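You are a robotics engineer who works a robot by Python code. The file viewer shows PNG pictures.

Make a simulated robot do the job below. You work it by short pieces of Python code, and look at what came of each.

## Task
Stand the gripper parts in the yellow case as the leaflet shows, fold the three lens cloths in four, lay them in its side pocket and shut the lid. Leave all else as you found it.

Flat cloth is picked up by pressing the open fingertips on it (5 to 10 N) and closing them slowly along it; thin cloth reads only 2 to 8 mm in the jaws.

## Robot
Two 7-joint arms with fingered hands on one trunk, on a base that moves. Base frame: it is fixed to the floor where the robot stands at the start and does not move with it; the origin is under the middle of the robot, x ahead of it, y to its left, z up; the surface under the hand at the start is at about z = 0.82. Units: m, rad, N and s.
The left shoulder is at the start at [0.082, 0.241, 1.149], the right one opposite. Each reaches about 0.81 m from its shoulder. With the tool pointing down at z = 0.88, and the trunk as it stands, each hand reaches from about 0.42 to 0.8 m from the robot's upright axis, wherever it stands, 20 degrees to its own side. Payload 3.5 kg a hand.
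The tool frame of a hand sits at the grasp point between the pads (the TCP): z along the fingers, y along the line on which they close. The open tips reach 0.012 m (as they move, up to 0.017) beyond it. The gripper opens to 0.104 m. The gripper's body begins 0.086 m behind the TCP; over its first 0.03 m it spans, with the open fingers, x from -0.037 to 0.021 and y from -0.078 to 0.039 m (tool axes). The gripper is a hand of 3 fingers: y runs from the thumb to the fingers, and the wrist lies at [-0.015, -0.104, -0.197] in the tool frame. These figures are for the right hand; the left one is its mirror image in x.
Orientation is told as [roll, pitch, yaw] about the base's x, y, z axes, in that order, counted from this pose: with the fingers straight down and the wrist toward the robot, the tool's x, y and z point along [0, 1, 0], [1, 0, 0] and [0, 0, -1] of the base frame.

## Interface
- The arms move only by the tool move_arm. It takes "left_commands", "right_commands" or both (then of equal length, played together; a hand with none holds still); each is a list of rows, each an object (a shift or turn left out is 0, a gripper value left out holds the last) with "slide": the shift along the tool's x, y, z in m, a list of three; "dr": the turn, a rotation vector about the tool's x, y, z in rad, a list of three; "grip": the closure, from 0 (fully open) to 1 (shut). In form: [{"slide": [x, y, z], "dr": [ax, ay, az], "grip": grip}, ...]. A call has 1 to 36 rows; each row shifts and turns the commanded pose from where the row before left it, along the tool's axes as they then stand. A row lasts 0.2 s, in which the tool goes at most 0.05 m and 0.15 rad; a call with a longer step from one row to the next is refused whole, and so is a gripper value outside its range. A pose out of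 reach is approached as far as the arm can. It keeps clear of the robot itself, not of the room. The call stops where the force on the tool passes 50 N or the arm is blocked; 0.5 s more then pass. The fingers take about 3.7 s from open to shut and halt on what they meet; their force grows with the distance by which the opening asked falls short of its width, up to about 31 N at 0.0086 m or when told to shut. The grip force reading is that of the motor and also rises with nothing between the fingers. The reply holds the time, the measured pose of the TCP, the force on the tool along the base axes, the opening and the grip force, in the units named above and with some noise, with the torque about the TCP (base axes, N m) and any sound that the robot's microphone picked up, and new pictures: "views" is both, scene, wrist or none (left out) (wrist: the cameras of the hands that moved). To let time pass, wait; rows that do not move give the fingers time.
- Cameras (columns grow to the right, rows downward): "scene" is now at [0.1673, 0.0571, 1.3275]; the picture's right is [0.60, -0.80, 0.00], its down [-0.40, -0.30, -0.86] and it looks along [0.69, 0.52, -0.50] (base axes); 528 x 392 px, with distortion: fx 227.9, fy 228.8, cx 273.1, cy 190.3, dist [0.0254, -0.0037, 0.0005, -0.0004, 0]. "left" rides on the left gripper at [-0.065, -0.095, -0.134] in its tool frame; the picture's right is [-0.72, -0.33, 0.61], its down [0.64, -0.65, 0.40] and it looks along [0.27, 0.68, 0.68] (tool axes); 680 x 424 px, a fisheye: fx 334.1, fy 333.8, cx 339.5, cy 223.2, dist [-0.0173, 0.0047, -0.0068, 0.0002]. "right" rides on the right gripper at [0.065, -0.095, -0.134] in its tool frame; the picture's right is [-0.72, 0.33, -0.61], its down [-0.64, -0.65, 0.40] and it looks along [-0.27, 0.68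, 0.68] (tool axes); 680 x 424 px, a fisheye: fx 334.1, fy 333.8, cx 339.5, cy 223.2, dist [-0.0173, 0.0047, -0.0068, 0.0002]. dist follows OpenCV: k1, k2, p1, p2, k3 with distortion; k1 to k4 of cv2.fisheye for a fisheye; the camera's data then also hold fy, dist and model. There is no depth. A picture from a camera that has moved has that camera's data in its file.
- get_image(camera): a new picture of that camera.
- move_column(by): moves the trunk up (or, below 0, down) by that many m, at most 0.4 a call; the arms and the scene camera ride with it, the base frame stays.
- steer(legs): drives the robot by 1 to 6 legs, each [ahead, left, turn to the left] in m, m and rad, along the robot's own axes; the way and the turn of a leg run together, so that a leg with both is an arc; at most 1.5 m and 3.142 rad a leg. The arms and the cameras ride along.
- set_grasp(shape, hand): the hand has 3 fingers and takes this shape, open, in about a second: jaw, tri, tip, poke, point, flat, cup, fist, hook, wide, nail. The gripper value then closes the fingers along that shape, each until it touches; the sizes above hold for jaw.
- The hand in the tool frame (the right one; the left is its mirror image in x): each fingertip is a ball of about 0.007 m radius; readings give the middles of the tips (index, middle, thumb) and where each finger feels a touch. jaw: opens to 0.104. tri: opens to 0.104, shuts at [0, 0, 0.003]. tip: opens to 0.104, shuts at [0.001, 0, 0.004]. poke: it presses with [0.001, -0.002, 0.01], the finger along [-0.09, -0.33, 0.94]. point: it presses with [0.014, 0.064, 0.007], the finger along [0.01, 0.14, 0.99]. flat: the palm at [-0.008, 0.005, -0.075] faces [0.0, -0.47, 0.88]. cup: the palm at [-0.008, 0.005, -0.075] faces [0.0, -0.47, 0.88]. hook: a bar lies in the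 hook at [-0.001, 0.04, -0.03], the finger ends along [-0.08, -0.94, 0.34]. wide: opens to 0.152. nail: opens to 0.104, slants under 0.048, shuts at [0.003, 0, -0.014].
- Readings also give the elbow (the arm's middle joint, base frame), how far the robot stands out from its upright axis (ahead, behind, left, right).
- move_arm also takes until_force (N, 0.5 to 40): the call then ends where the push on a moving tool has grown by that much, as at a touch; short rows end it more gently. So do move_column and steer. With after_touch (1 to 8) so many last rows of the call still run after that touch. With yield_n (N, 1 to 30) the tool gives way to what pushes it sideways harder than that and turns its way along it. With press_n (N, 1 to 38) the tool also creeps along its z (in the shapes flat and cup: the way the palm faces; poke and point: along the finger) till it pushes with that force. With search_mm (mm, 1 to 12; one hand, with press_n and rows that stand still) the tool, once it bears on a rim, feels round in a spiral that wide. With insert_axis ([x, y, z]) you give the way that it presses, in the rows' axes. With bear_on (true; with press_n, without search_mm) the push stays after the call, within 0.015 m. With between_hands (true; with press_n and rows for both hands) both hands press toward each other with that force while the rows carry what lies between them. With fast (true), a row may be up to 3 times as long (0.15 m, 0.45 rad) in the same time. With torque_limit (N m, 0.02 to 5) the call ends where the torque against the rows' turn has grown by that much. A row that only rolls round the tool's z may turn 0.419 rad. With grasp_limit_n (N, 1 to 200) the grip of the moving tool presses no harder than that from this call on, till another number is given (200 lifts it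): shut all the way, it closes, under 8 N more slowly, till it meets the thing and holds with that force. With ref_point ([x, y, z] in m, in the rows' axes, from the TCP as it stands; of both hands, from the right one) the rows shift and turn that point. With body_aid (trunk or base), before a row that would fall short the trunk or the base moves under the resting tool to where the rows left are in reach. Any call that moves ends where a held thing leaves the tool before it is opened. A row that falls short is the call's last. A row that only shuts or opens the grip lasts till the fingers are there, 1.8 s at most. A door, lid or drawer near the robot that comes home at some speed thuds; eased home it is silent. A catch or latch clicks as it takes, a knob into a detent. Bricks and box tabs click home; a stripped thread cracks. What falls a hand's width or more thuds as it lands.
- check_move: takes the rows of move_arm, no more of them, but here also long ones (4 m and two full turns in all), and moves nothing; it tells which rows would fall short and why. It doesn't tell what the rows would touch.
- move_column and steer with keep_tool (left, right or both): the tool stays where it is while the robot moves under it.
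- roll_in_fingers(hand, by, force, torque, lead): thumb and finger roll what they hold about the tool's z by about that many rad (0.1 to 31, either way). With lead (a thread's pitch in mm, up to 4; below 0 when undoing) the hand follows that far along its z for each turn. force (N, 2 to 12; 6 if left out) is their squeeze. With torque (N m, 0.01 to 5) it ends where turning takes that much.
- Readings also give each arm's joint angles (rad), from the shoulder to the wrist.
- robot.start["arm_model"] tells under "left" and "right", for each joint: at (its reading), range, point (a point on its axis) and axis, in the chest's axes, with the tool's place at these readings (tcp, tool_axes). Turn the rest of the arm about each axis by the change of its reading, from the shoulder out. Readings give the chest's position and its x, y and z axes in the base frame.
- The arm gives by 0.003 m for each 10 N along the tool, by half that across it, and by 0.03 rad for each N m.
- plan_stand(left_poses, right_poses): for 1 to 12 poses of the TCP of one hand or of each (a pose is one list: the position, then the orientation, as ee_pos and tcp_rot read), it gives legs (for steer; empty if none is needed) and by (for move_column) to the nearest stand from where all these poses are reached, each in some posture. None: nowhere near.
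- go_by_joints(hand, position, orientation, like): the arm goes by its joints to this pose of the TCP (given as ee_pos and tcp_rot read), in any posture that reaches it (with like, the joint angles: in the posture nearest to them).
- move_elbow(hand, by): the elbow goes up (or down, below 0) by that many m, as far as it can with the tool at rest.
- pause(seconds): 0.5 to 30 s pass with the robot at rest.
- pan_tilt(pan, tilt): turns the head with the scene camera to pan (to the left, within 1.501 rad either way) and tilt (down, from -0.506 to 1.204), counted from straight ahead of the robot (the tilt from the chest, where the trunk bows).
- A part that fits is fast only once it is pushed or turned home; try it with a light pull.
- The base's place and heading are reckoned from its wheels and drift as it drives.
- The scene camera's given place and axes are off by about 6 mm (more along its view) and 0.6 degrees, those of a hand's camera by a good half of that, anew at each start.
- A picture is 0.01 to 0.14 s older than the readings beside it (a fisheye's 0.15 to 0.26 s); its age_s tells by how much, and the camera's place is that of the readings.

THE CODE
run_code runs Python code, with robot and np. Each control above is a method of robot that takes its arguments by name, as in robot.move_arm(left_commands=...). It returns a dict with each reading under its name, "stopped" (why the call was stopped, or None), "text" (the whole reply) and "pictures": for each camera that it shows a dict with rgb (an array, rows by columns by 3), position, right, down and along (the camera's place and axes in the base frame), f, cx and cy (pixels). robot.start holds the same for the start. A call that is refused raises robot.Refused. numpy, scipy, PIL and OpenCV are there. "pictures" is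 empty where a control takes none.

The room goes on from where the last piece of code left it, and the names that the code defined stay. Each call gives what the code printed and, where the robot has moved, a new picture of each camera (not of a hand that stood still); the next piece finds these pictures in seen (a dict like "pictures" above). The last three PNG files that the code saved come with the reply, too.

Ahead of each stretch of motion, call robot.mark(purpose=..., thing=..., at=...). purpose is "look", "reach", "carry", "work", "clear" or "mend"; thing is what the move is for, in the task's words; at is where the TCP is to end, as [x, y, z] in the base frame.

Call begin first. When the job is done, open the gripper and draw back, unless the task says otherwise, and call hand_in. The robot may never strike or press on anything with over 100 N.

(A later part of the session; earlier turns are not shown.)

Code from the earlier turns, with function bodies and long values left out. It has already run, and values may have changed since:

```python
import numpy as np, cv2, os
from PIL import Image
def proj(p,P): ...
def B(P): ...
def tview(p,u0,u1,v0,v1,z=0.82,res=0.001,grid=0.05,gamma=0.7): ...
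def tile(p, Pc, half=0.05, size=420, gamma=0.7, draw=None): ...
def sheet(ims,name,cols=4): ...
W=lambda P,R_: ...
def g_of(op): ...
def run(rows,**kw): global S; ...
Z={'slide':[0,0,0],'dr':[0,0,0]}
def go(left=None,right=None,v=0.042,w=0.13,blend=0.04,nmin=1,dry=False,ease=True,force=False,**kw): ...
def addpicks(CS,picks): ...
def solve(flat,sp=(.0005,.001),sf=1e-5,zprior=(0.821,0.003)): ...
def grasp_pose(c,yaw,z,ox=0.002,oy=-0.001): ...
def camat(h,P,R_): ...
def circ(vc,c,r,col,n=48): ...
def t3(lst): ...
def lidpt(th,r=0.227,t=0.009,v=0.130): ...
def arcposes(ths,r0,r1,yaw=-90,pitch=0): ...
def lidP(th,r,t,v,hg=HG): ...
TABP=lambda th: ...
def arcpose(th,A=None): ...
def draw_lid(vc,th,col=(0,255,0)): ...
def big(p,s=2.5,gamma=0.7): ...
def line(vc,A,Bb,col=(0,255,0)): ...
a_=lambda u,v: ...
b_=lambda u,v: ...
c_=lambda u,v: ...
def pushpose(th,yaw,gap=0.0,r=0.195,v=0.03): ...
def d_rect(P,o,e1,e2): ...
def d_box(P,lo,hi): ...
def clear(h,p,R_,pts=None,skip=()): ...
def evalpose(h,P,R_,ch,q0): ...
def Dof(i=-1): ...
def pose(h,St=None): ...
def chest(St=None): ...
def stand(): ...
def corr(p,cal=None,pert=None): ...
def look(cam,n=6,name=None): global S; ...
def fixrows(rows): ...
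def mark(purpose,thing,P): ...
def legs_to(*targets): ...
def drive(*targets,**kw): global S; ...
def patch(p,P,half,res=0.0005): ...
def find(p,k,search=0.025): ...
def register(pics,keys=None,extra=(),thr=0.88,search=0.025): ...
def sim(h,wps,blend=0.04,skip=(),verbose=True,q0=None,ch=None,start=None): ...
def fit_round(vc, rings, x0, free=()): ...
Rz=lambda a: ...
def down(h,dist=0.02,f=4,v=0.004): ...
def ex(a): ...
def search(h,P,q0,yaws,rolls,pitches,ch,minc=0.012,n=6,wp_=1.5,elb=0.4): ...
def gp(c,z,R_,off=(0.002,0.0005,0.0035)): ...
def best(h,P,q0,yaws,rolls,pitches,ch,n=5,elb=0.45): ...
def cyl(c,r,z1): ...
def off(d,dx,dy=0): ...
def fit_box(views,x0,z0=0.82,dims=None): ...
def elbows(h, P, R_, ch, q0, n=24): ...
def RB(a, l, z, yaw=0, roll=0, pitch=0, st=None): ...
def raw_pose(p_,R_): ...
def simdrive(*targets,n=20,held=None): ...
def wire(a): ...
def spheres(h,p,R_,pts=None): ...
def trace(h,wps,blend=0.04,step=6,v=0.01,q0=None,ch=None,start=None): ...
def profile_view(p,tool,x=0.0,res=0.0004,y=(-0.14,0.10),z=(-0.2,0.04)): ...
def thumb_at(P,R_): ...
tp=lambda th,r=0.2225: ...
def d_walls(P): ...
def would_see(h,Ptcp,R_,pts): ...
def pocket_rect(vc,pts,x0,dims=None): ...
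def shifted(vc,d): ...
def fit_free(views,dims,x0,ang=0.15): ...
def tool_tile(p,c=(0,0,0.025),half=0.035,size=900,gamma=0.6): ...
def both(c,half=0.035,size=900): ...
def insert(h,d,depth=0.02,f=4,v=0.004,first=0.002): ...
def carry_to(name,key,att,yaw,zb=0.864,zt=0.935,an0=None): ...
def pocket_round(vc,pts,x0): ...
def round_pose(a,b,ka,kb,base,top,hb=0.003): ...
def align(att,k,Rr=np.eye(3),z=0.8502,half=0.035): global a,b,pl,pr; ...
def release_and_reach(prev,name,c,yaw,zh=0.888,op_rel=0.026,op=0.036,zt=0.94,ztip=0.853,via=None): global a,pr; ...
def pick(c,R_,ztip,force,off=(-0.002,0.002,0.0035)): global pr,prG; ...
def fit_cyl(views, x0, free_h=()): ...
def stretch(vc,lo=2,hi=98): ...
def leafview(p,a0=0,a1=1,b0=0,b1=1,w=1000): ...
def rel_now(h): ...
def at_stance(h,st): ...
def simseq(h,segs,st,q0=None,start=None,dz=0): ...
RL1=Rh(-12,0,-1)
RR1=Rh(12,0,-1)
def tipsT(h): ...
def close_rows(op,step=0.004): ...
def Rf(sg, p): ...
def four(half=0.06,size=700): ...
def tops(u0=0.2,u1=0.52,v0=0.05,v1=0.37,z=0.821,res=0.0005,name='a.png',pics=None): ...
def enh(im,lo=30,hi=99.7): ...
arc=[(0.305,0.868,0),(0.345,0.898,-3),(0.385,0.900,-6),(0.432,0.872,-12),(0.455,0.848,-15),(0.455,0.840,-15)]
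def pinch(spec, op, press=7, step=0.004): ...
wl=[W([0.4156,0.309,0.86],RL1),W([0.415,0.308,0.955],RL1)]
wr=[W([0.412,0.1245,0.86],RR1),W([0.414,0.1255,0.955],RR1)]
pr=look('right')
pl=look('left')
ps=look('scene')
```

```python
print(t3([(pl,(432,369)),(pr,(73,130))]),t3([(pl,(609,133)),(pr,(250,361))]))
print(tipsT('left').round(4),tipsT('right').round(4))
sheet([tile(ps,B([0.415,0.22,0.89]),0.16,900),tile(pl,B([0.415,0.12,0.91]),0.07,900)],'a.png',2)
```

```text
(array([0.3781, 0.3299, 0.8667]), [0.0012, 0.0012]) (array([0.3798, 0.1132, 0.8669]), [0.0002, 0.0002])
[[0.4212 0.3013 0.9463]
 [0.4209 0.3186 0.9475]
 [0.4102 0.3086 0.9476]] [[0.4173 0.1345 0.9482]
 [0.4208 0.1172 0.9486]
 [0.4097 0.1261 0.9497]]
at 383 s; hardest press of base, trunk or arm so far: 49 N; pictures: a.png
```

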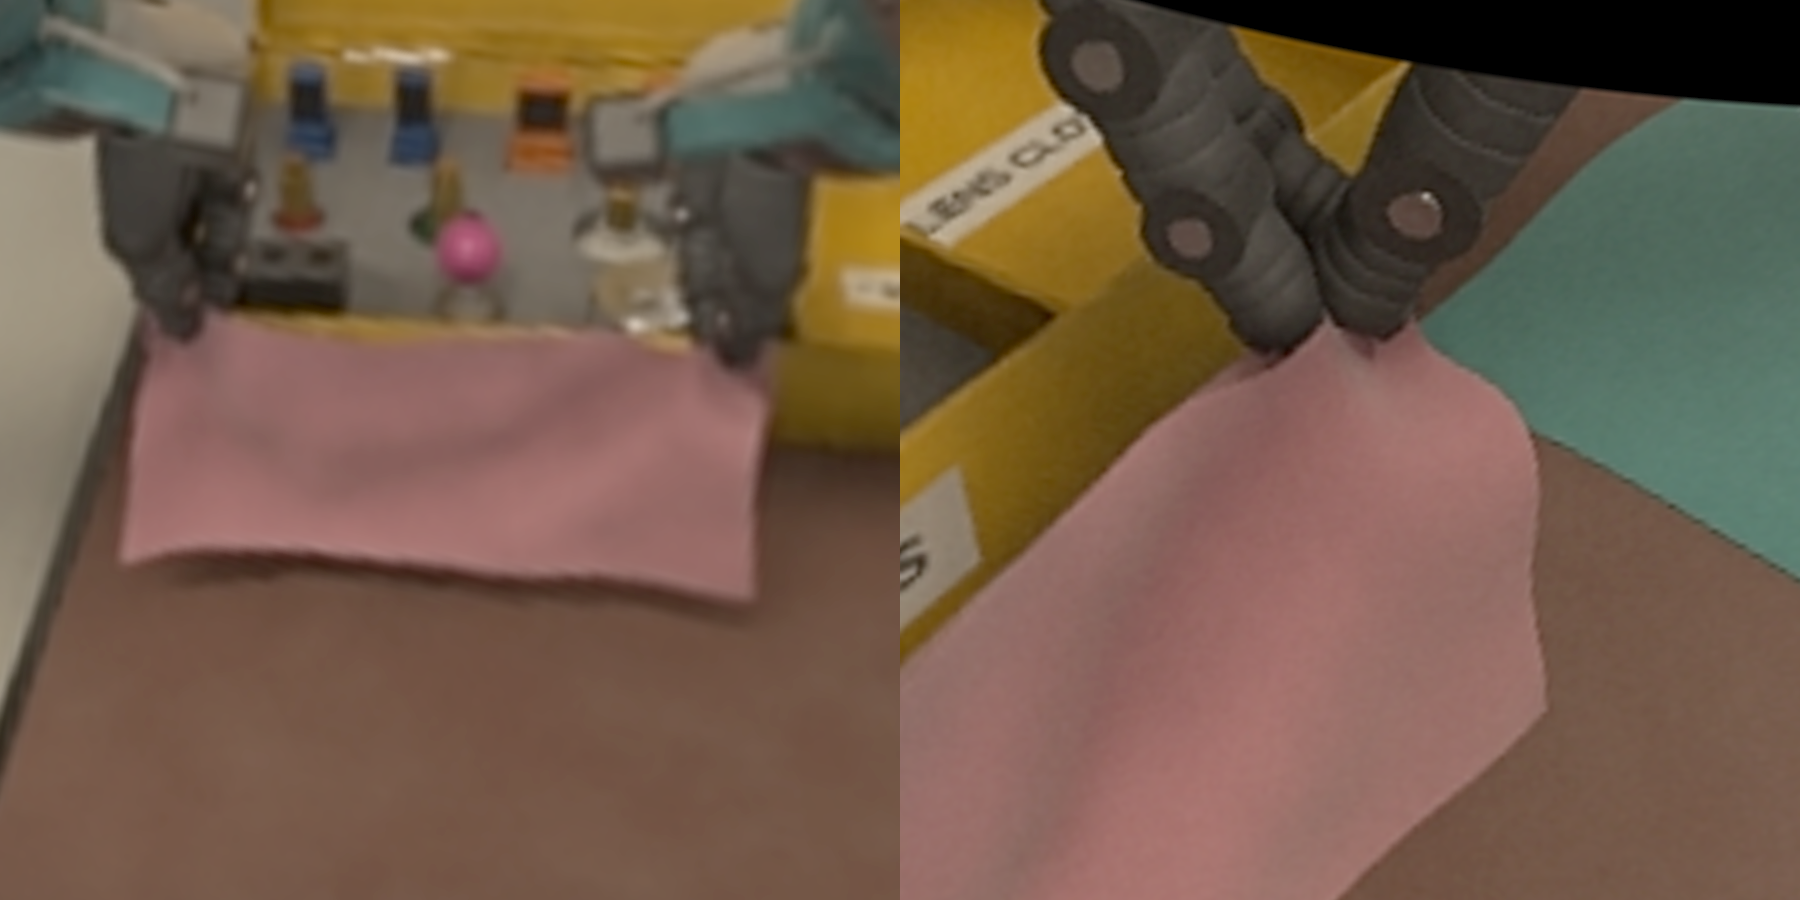

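```python
arc=[(0.432,0.928,-14),(0.415,0.906,-24),(0.355,0.884,-34)]
wl=[W([u,0.3095,z],Rf(-1,p)) for u,z,p in arc]; wr=[W([u-0.001,0.1245,z],Rf(1,p)) for u,z,p in arc]
mark('work','pink lens cloth',[0.272,0.3095,0.843])
r=go(left=dict(wps=wl),right=dict(wps=wr),blend=0.015,v=0.018,w=0.1)
pr=look('right'); pl=look('left'); ps=look('scene')
sheet([tile(pl,B([0.38,0.25,0.85]),0.12,900),tile(pr,B([0.38,0.18,0.85]),0.12,900)],'a.png',2); tops(name='b.png')
```

```text
check(9 rows): every row is in reach
t 385.1 stopped: None
left T [0.355  0.3094 0.8846] rpy [  8.3 -34.4 -14.4] F [1.8, 2.7, 1.7] op 0.0002 gf 27.9 q [ 1.6   0.61 -2.    2.01 -0.12 -1.27  1.78]
right T [0.355  0.1247 0.8843] rpy [ -7.9 -34.5  14.5] F [-0.8, -0.7, 0.9] op 0.0017 gf 28.4 q [ 1.25  0.59 -1.58  1.97 -0.18 -1.26  1.45]
  > left joints allow a turn about the tool's z of: [5.934, -1.745]
  > right joints allow a turn about the tool's z of: [1.92, -1.571]
  > hardest press of base, trunk or arm so far: 49 N
  > stops so far: 1
at 386 s; hardest press of base, trunk or arm so far: 49 N; pictures: scene, right, left, a.png, b.png
```

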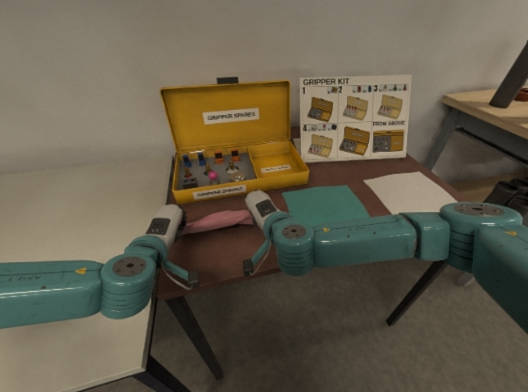

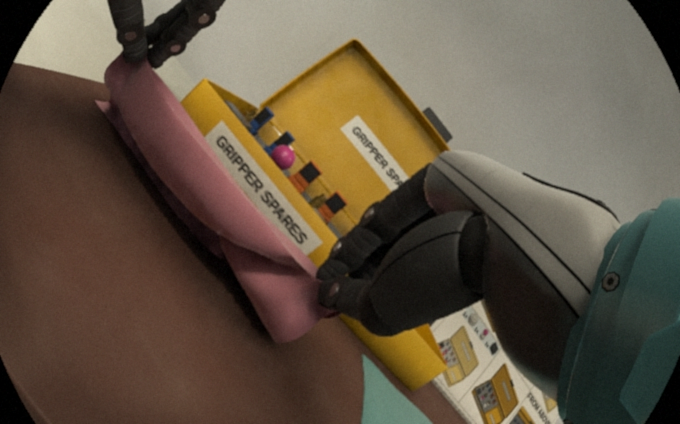

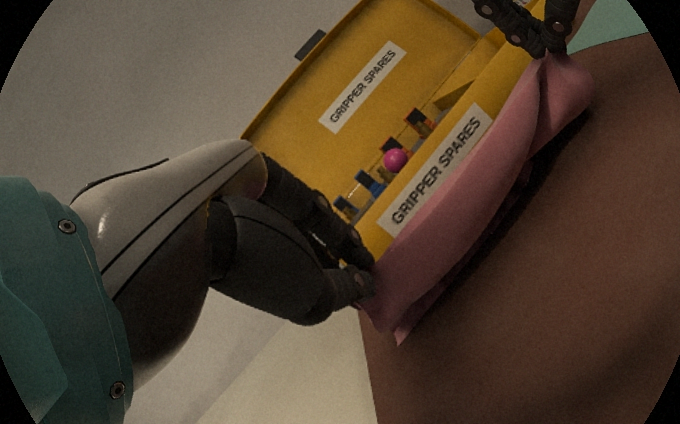

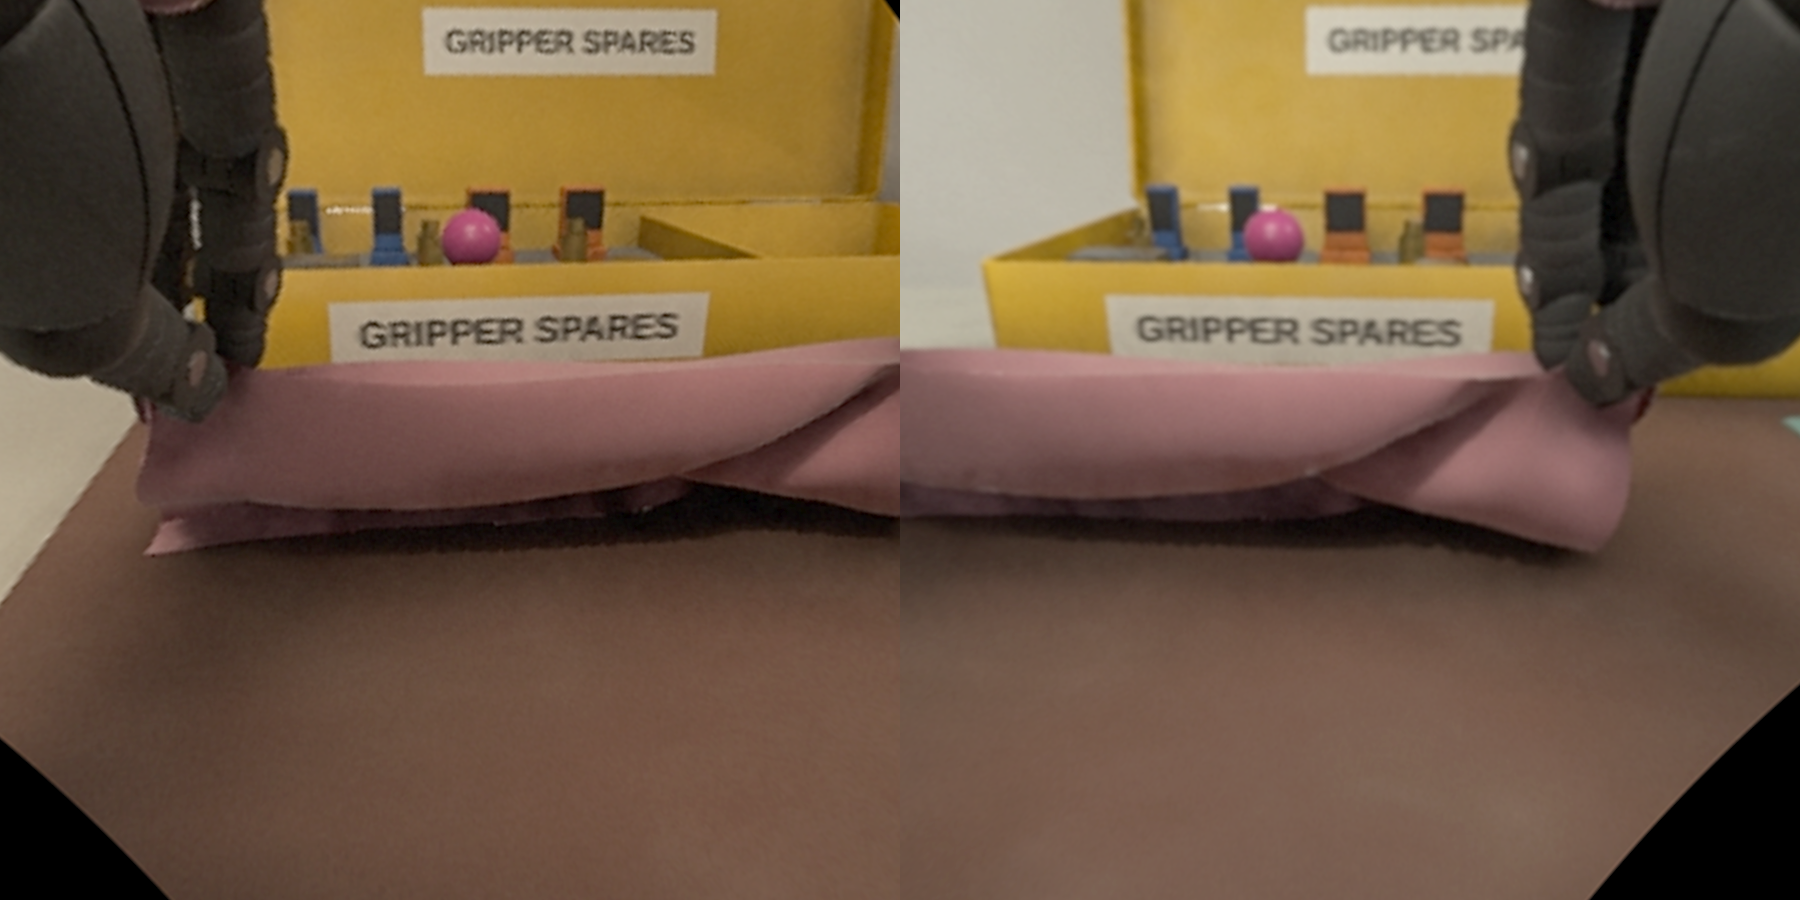

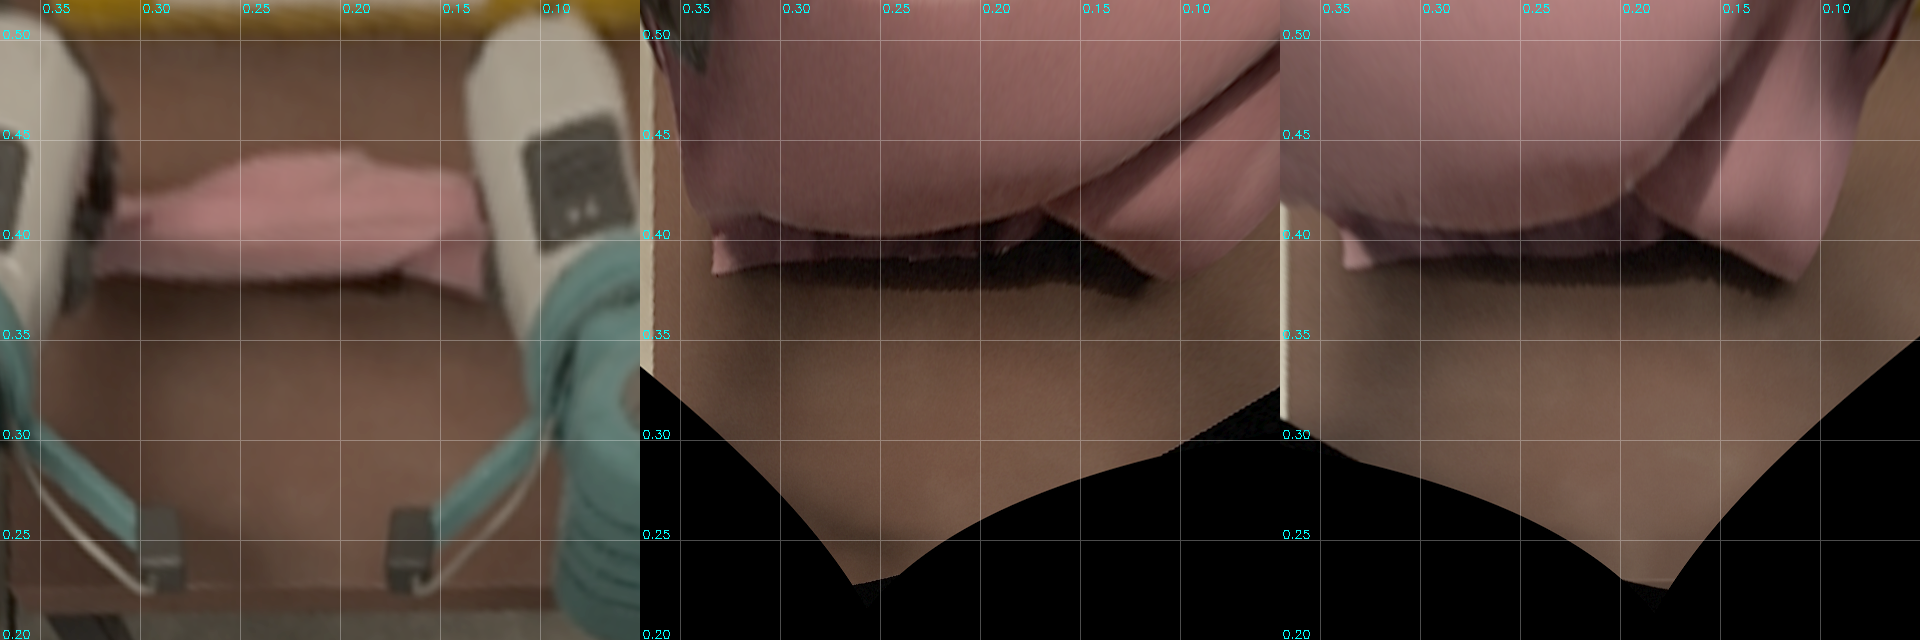

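```python
arc=[(0.305,0.868,-42),(0.262,0.848,-45)]
wl=[W([u,0.3105,z],Rf(-1,p)) for u,z,p in arc]; wr=[W([u,0.1235,z],Rf(1,p)) for u,z,p in arc]
sim('left',wl,0.015); sim('right',wr,0.015)
r=go(left=dict(wps=wl),right=dict(wps=wr),blend=0.015,v=0.018,w=0.1)
pr=look('right'); pl=look('left'); ps=look('scene')
sheet([tile(pl,B([0.30,0.25,0.84]),0.12,900),tile(pr,B([0.30,0.18,0.84]),0.12,900)],'a.png',2); Image.fromarray(tview(ps,0.2,0.45,0.05,0.38,0.825,0.0003)).save('b.png')
```

```text
sim err 0.000 mg 0.35 [ 1.37  0.59 -2.16  2.16 -0.58 -1.65  1.85] {'table': (0.009, 'thumb', [0.26, 0.31, 0.85])}
sim err 0.000 mg 0.39 [ 1.02  0.61 -1.76  2.13 -0.7  -1.49  1.56] {'table': (0.009, 'thumb', [0.26, 0.12, 0.85])}
check(7 rows): every row is in reach
t 388.0 stopped: None
left T [0.2619 0.3104 0.8476] rpy [ 11.6 -44.6 -16.9] F [2.7, 2.6, 2.0] op 0.0 gf 28.4 q [ 1.35  0.6  -2.13  2.16 -0.59 -1.63  1.83]
right T [0.2625 0.1235 0.8475] rpy [-12.1 -44.4  17. ] F [-1.2, -0.9, 1.3] op 0.0015 gf 28.1 q [ 1.02  0.61 -1.75  2.13 -0.7  -1.49  1.56]
  > left joints allow a turn about the tool's z of: [1.92, -1.92]
  > right joints allow a turn about the tool's z of: [1.92, -1.92]
  > hardest press of base, trunk or arm so far: 49 N
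  > stops so far: 1
at 389 s; hardest press of base, trunk or arm so far: 49 N; pictures: scene, right, left, a.png, b.png
```

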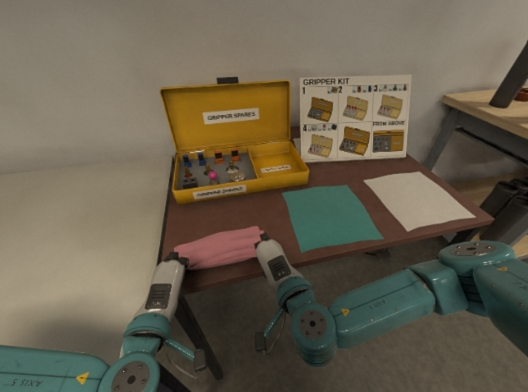

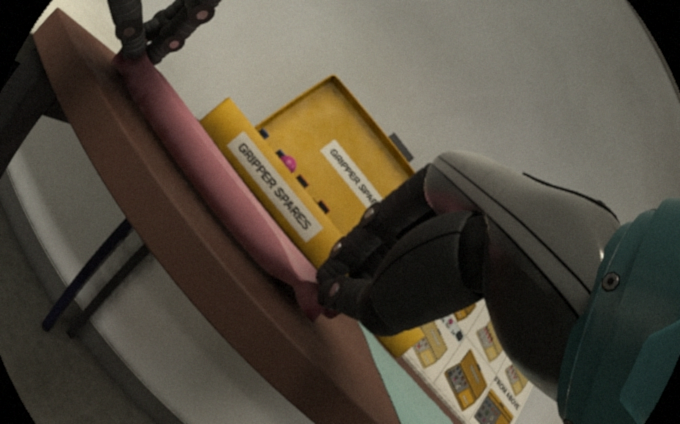

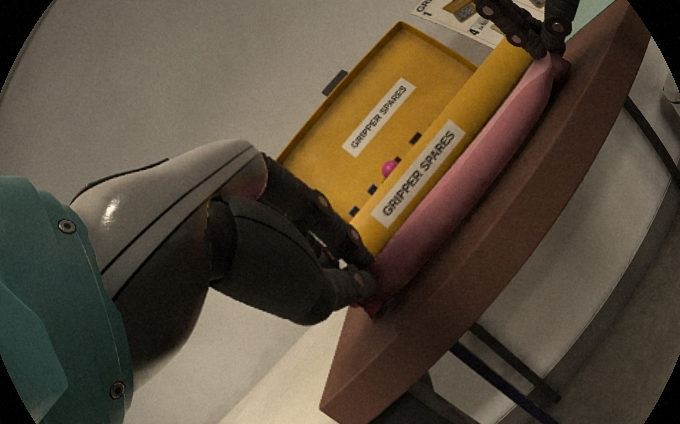

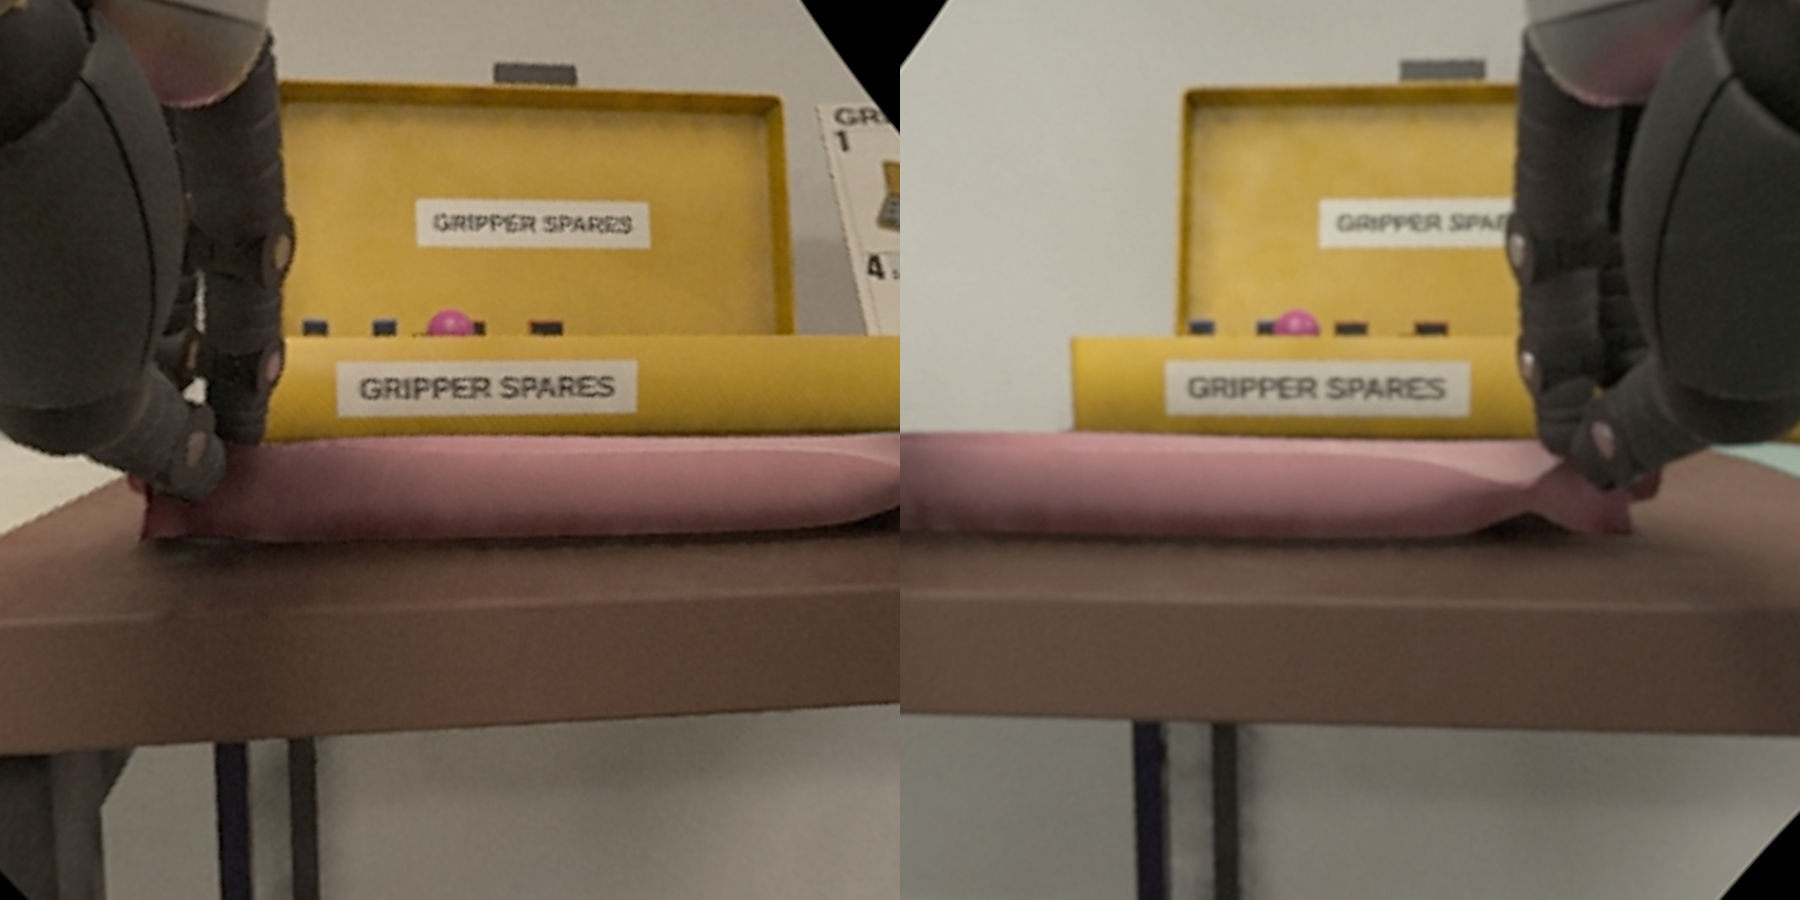

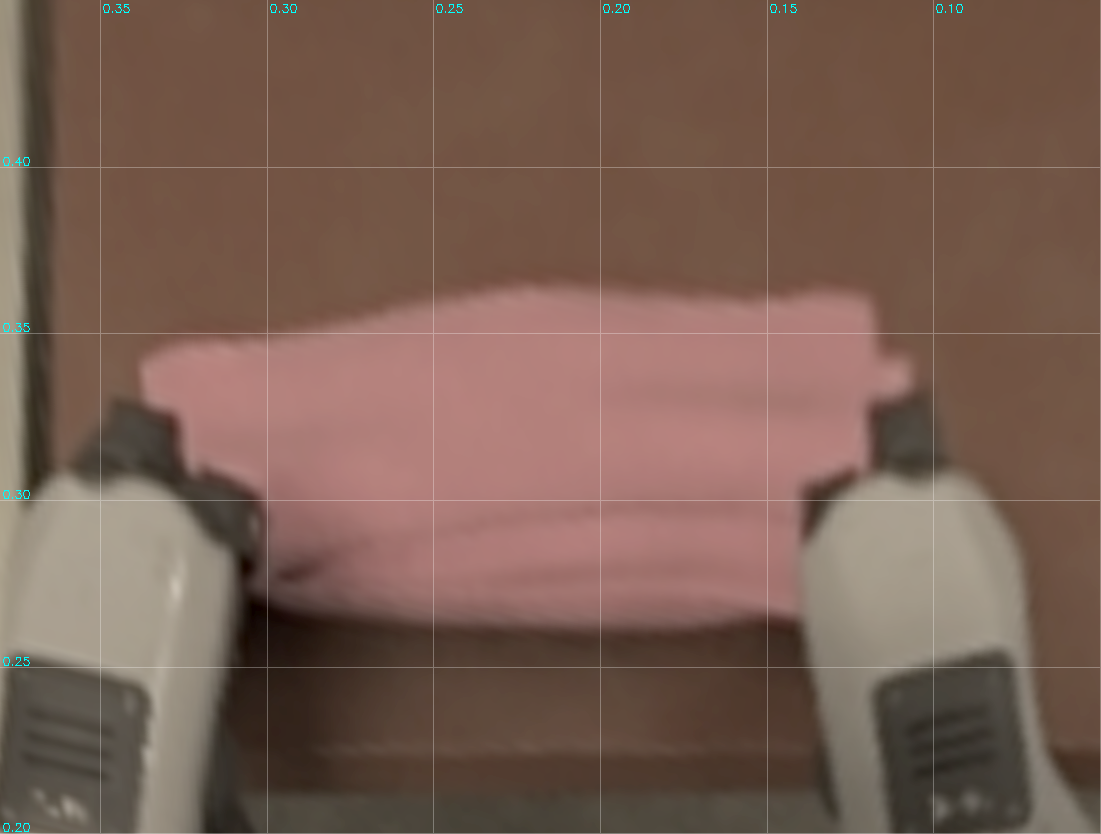

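```python
mark('clear','pink lens cloth',[0.30,0.3125,0.89])
r=go(left=dict(wps=[W([0.259,0.3105,0.849],Rf(-1,-45))],grip=g_of(0.022)),right=dict(wps=[W([0.259,0.1235,0.849],Rf(1,-45))],grip=g_of(0.022)),nmin=4,ease=False)
wl=[W([0.250,0.3125,0.868],Rf(-1,-40)),W([0.30,0.315,0.895],Rf(-1,0))]; wr=[W([0.250,0.1225,0.868],Rf(1,-40)),W([0.30,0.12,0.895],Rf(1,0))]
r=go(left=dict(wps=wl),right=dict(wps=wr),blend=0.015,v=0.03)
pr=look('right',10); pl=look('left',10); ps=look('scene',10)
sheet([enh(tview(p,0.24,0.39,0.08,0.36,0.825,0.00025,1.0),20) for p in (ps,pl,pr)],'b.png',1)
sheet([tile(pl,B([0.31,0.305,0.828]),0.07,800),tile(pr,B([0.31,0.13,0.828]),0.07,800),tile(pr,B([0.31,0.305,0.828]),0.07,800),tile(pl,B([0.31,0.13,0.828]),0.07,800)],'a.png',2)
```

```text
check(4 rows): every row is in reach
t 389.6 stopped: None
left T [0.2588 0.3111 0.8487] rpy [ 12.4 -44.6 -16.9] F [2.3, 3.3, 1.8] op 0.021 gf 0.0 q [ 1.35  0.6  -2.13  2.17 -0.59 -1.65  1.82]
right T [0.2592 0.1231 0.849 ] rpy [-11.9 -45.1  17.3] F [-0.5, -1.4, 0.7] op 0.0235 gf 0.1 q [ 1.02  0.62 -1.76  2.14 -0.72 -1.49  1.56]
  > left joints allow a turn about the tool's z of: [1.92, -1.92]
  > right joints allow a turn about the tool's z of: [1.92, -1.92]
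  > hardest press of base, trunk or arm so far: 49 N
  > stops so far: 1
check(8 rows): every row is in reach
t 391.8 stopped: None
left T [0.2998 0.3144 0.8953] rpy [ -0.1  -1.6 -12.1] F [-0.3, -0.1, 0.4] op 0.0216 gf 0.1 q [ 1.77  0.68 -1.82  2.02  0.81 -1.13  1.37]
right T [0.2995 0.1196 0.8953] rpy [-0.1 -0.8 11.9] F [-0.2, -0.1, 0.1] op 0.0225 gf 0.1 q [ 1.38  0.59 -1.36  1.98  0.7  -1.4   1.14]
  > left joints allow a turn about the tool's z of: [3.491, -2.094]
  > right joints allow a turn about the tool's z of: [2.269, -3.491]
  > hardest press of base, trunk or arm so far: 49 N
  > stops so far: 1
at 392 s; hardest press of base, trunk or arm so far: 49 N; pictures: scene, right, left, b.png, a.png
```

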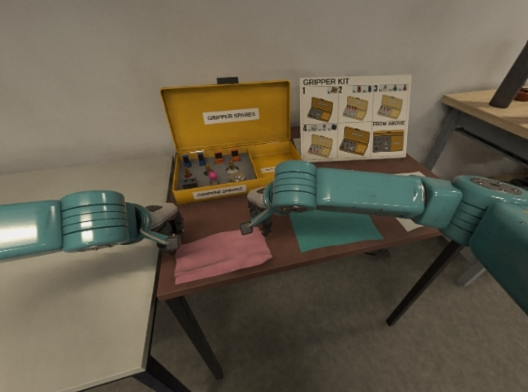

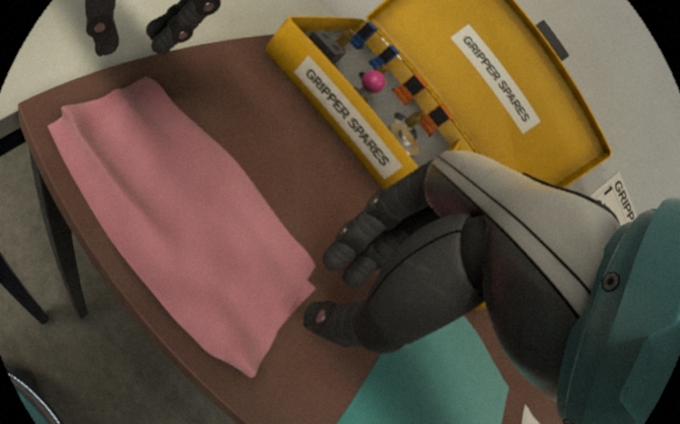

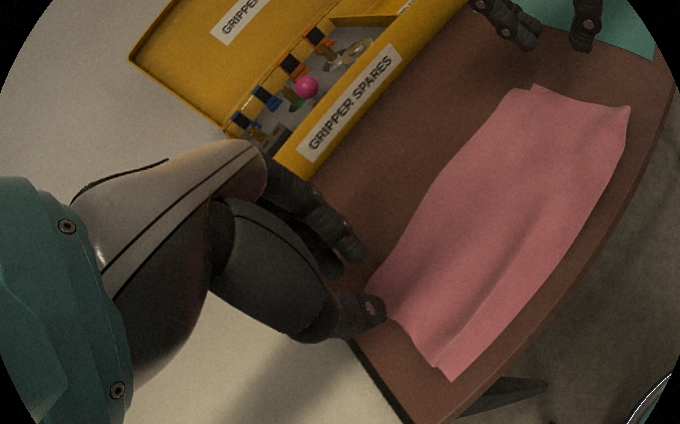

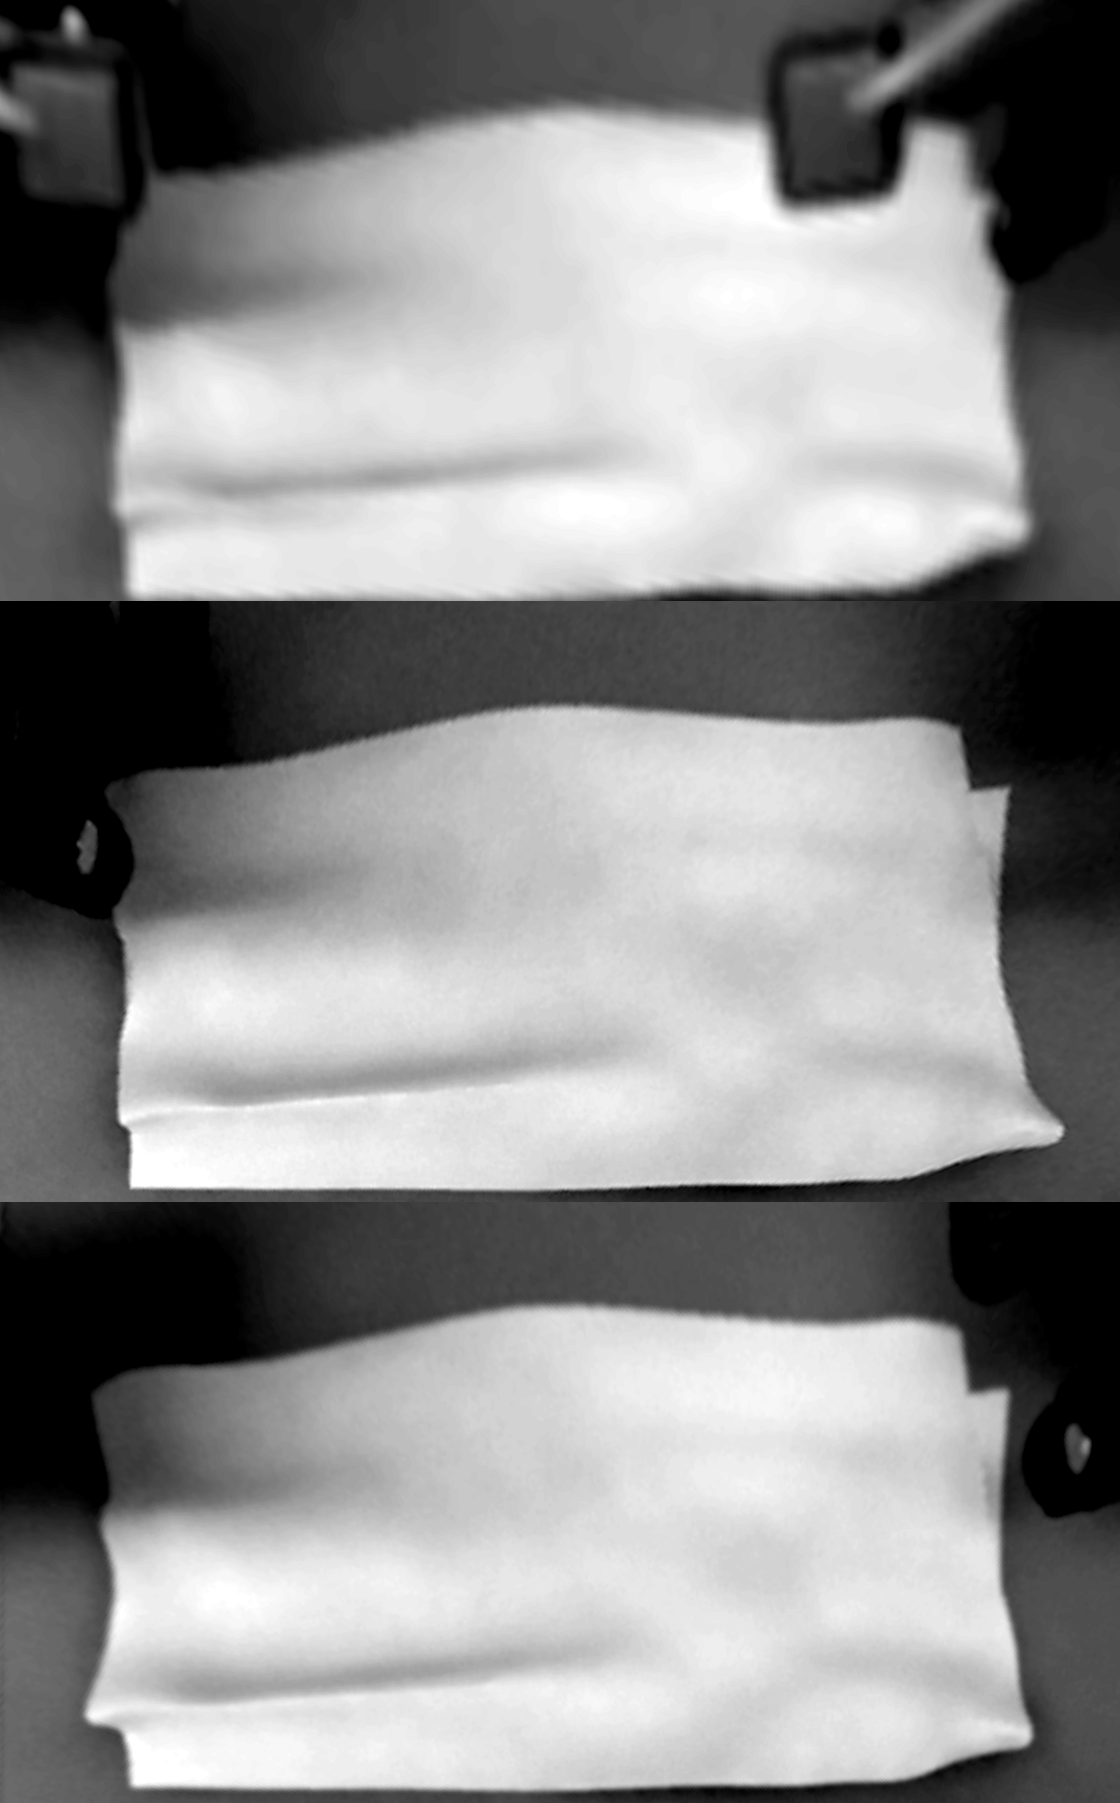

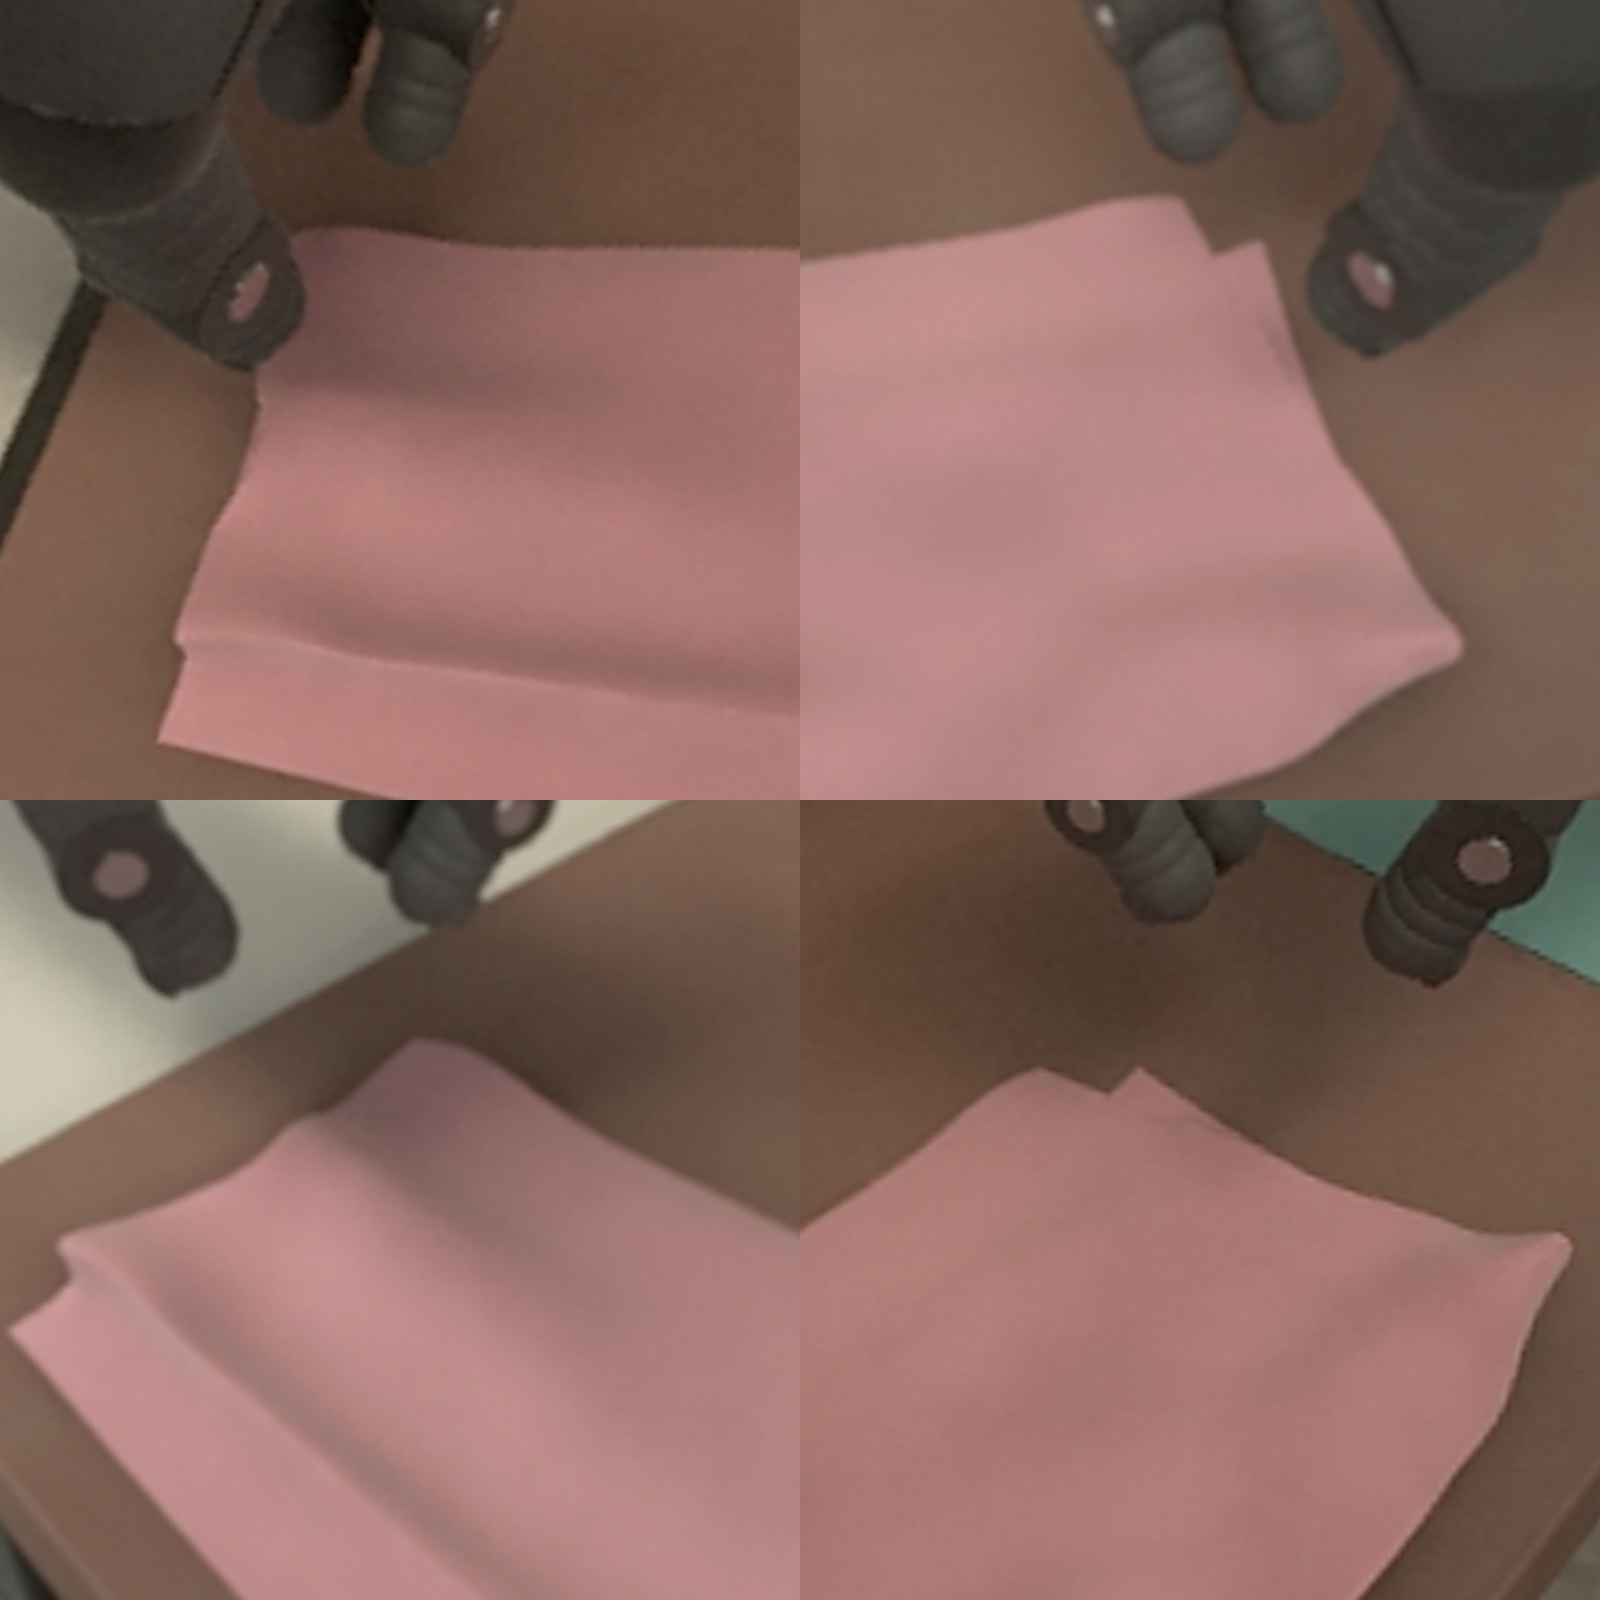

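```python
tA=tile(pl,B([0.31,0.305,0.828]),0.07,800); tB=tile(pr,B([0.31,0.13,0.828]),0.07,800); tC=tile(pr,B([0.31,0.305,0.828]),0.07,800); tD=tile(pl,B([0.31,0.13,0.828]),0.07,800)
for nm,a,b in(('L front',(tA,(158,741)),(tC,(9,531))),('L ridge',(tA,(175,637)),(tC,(59,443))),('L bump',(tA,(257,400)),(tC,(295,320))),('L far',(tA,(295,238)),(tC,(412,240))),
              ('R ridge',(tB,(663,645)),(tD,(770,440))),('R low corner',(tB,(462,242)),(tD,(340,267))),('R top corner',(tB,(382,199)),(tD,(240,268)))):
    print(nm,t3([a,b]))
def profile_edge(side,us,v0,v1):
    # height of the outline at one end, from the two hand cameras
    out=[]
    for u in us:
        best_=None
        for z in np.arange(0.820,0.85,0.0005):
            e=[]
            for p in(pl,pr):
                vs=np.arange(v0,v1,0.0003); uv=proj(p,np.array([B([u,v,z]) for v in vs])).astype(np.float32)
                c=cv2.remap(np.asarray(p['rgb']).astype(np.float32),uv[None,:,0],uv[None,:,1],cv2.INTER_LINEAR)[0]
                g=np.gradient(c[:,0])*(-1 if side=='L' else 1); i=np.convolve(g,np.ones(5),'same')[3:-3].argmax()+3; e.append(vs[i])
            d=abs(e[0]-e[1])
            if best_ is None or d<best_[0]: best_=(d,z,e[0])
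        out.append((round(u,3),round(best_[2],3),round(best_[1],4)))
    return out
print(profile_edge('L',np.arange(0.246,0.312,0.005),0.315,0.35))
print(profile_edge('R',np.arange(0.258,0.345,0.008),0.085,0.125))
```

```text
L front (array([0.2438, 0.3276, 0.8242]), [0.0003, 0.0003])
L ridge (array([0.2556, 0.3267, 0.8383]), [0.0002, 0.0002])
L bump (array([0.3038, 0.3283, 0.8323]), [0.0018, 0.0018])
L far (array([0.336 , 0.3309, 0.8332]), [0.0004, 0.0004])
R ridge (array([0.2516, 0.1061, 0.8378]), [0.0002, 0.0002])
R low corner (array([0.3428, 0.108 , 0.8251]), [0.0002, 0.0002])
R top corner (array([0.3586, 0.1195, 0.8239]), [0.0002, 0.0002])
[(np.float64(0.246), np.float64(0.328), np.float64(0.8245)), (np.float64(0.251), np.float64(0.327), np.float64(0.826)), (np.float64(0.256), np.float64(0.327), np.float64(0.8385)), (np.float64(0.261), np.float64(0.327), np.float64(0.8375)), (np.float64(0.266), np.float64(0.328), np.float64(0.835)), (np.float64(0.271), np.float64(0.328), np.float64(0.833)), (np.float64(0.276), np.float64(0.329), np.float64(0.831)), (np.float64(0.281), np.float64(0.328), np.float64(0.831)), (np.float64(0.286), np.float64(0.327), np.float64(0.8305)), (np.float64(0.291), np.float64(0.327), np.float64(0.83)), (np.float64(0.296), np.float64(0.327), np.float64(0.831)), (np.float64(0.301), np.float64(0.328), np.float64(0.8325)), (np.float64(0.306), np.float64(0.33), np.float64(0.831)), (np.float64(0.311), np.float64(0.33), np.float64(0.83))]
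[(np.float64(0.258), np.float64(0.107), np.float64(0.8355)), (np.float64(0.266), np.float64(0.107), np.float64(0.83)), (np.float64(0.274), np.float64(0.106), np.float64(0.827)), (np.float64(0.282), np.float64(0.107), np.float64(0.826)), (np.float64(0.29), np.float64(0.109), np.float64(0.825)), (np.float64(0.298), np.float64(0.11), np.float64(0.8245)), (np.float64(0.306), np.float64(0.116), np.float64(0.8475)), (np.float64(0.314), np.float64(0.109), np.float64(0.8235)), (np.float64(0.322), np.float64(0.109), np.float64(0.8235)), (np.float64(0.33), np.float64(0.122), np.float64(0.8425)), (np.float64(0.338), np.float64(0.108), np.float64(0.825))]
at 392 s; hardest press of base, trunk or arm so far: 49 N; pictures: none, as the robot has not moved
```

```python
PL=np.array([0.2605,0.3125,0.8355]); PR=np.array([0.2585,0.1205,0.834])
mark('mend','pink lens cloth',PL)
r=go(left=dict(wps=[W(PL+[0.003,0,0.02],RL1),W(PL,RL1)]),right=dict(wps=[W(PR+[0.003,0,0.02],RR1),W(PR,RR1)]),blend=0.01,v=0.025)
rows=close_rows(0.0222,0.006)
r=run({'left':rows,'right':rows},grasp_limit_n=15)
pr=look('right'); pl=look('left'); four()
```

```text
check(5 rows): every row is in reach
t 393.8 stopped: None
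left T [0.2607 0.3127 0.836 ] rpy [ -0.1  -0.6 -12.1] F [0.1, 0.4, 0.4] op 0.0216 gf 0.0 q [ 1.64  0.67 -1.89  2.1   0.61 -1.16  1.51]
right T [0.2588 0.1205 0.8337] rpy [-0.2 -0.9 11.9] F [-0.5, 0.3, 1.0] op 0.0227 gf 0.1 q [ 1.24  0.61 -1.44  2.06  0.51 -1.39  1.25]
  > left joints allow a turn about the tool's z of: [0.698, -1.92]
  > right joints allow a turn about the tool's z of: [1.92, -3.84]
  > hardest press of base, trunk or arm so far: 49 N
  > stops so far: 1
t 396.4 stopped: None
left T [0.2609 0.3126 0.8358] rpy [ -0.1  -0.6 -12.1] F [-0.1, -0.1, 0.6] op 0.0053 gf 15.1 q [ 1.64  0.67 -1.89  2.09  0.61 -1.16  1.51]
right T [0.2588 0.1209 0.8341] rpy [-0.2 -0.9 11.9] F [-0.1, 0.1, 2.3] op 0.0044 gf 15.3 q [ 1.24  0.61 -1.44  2.07  0.51 -1.39  1.25]
  > left_mean force: [0.2, -0.05, 0.59]
  > right_mean force: [-0.12, 0.29, 1.37]
  > left joints allow a turn about the tool's z of: [0.698, -1.92]
  > right joints allow a turn about the tool's z of: [1.92, -3.84]
  > hardest press of base, trunk or arm so far: 49 N
  > stops so far: 1
at 397 s; hardest press of base, trunk or arm so far: 49 N; pictures: scene, right, left, a.png
```

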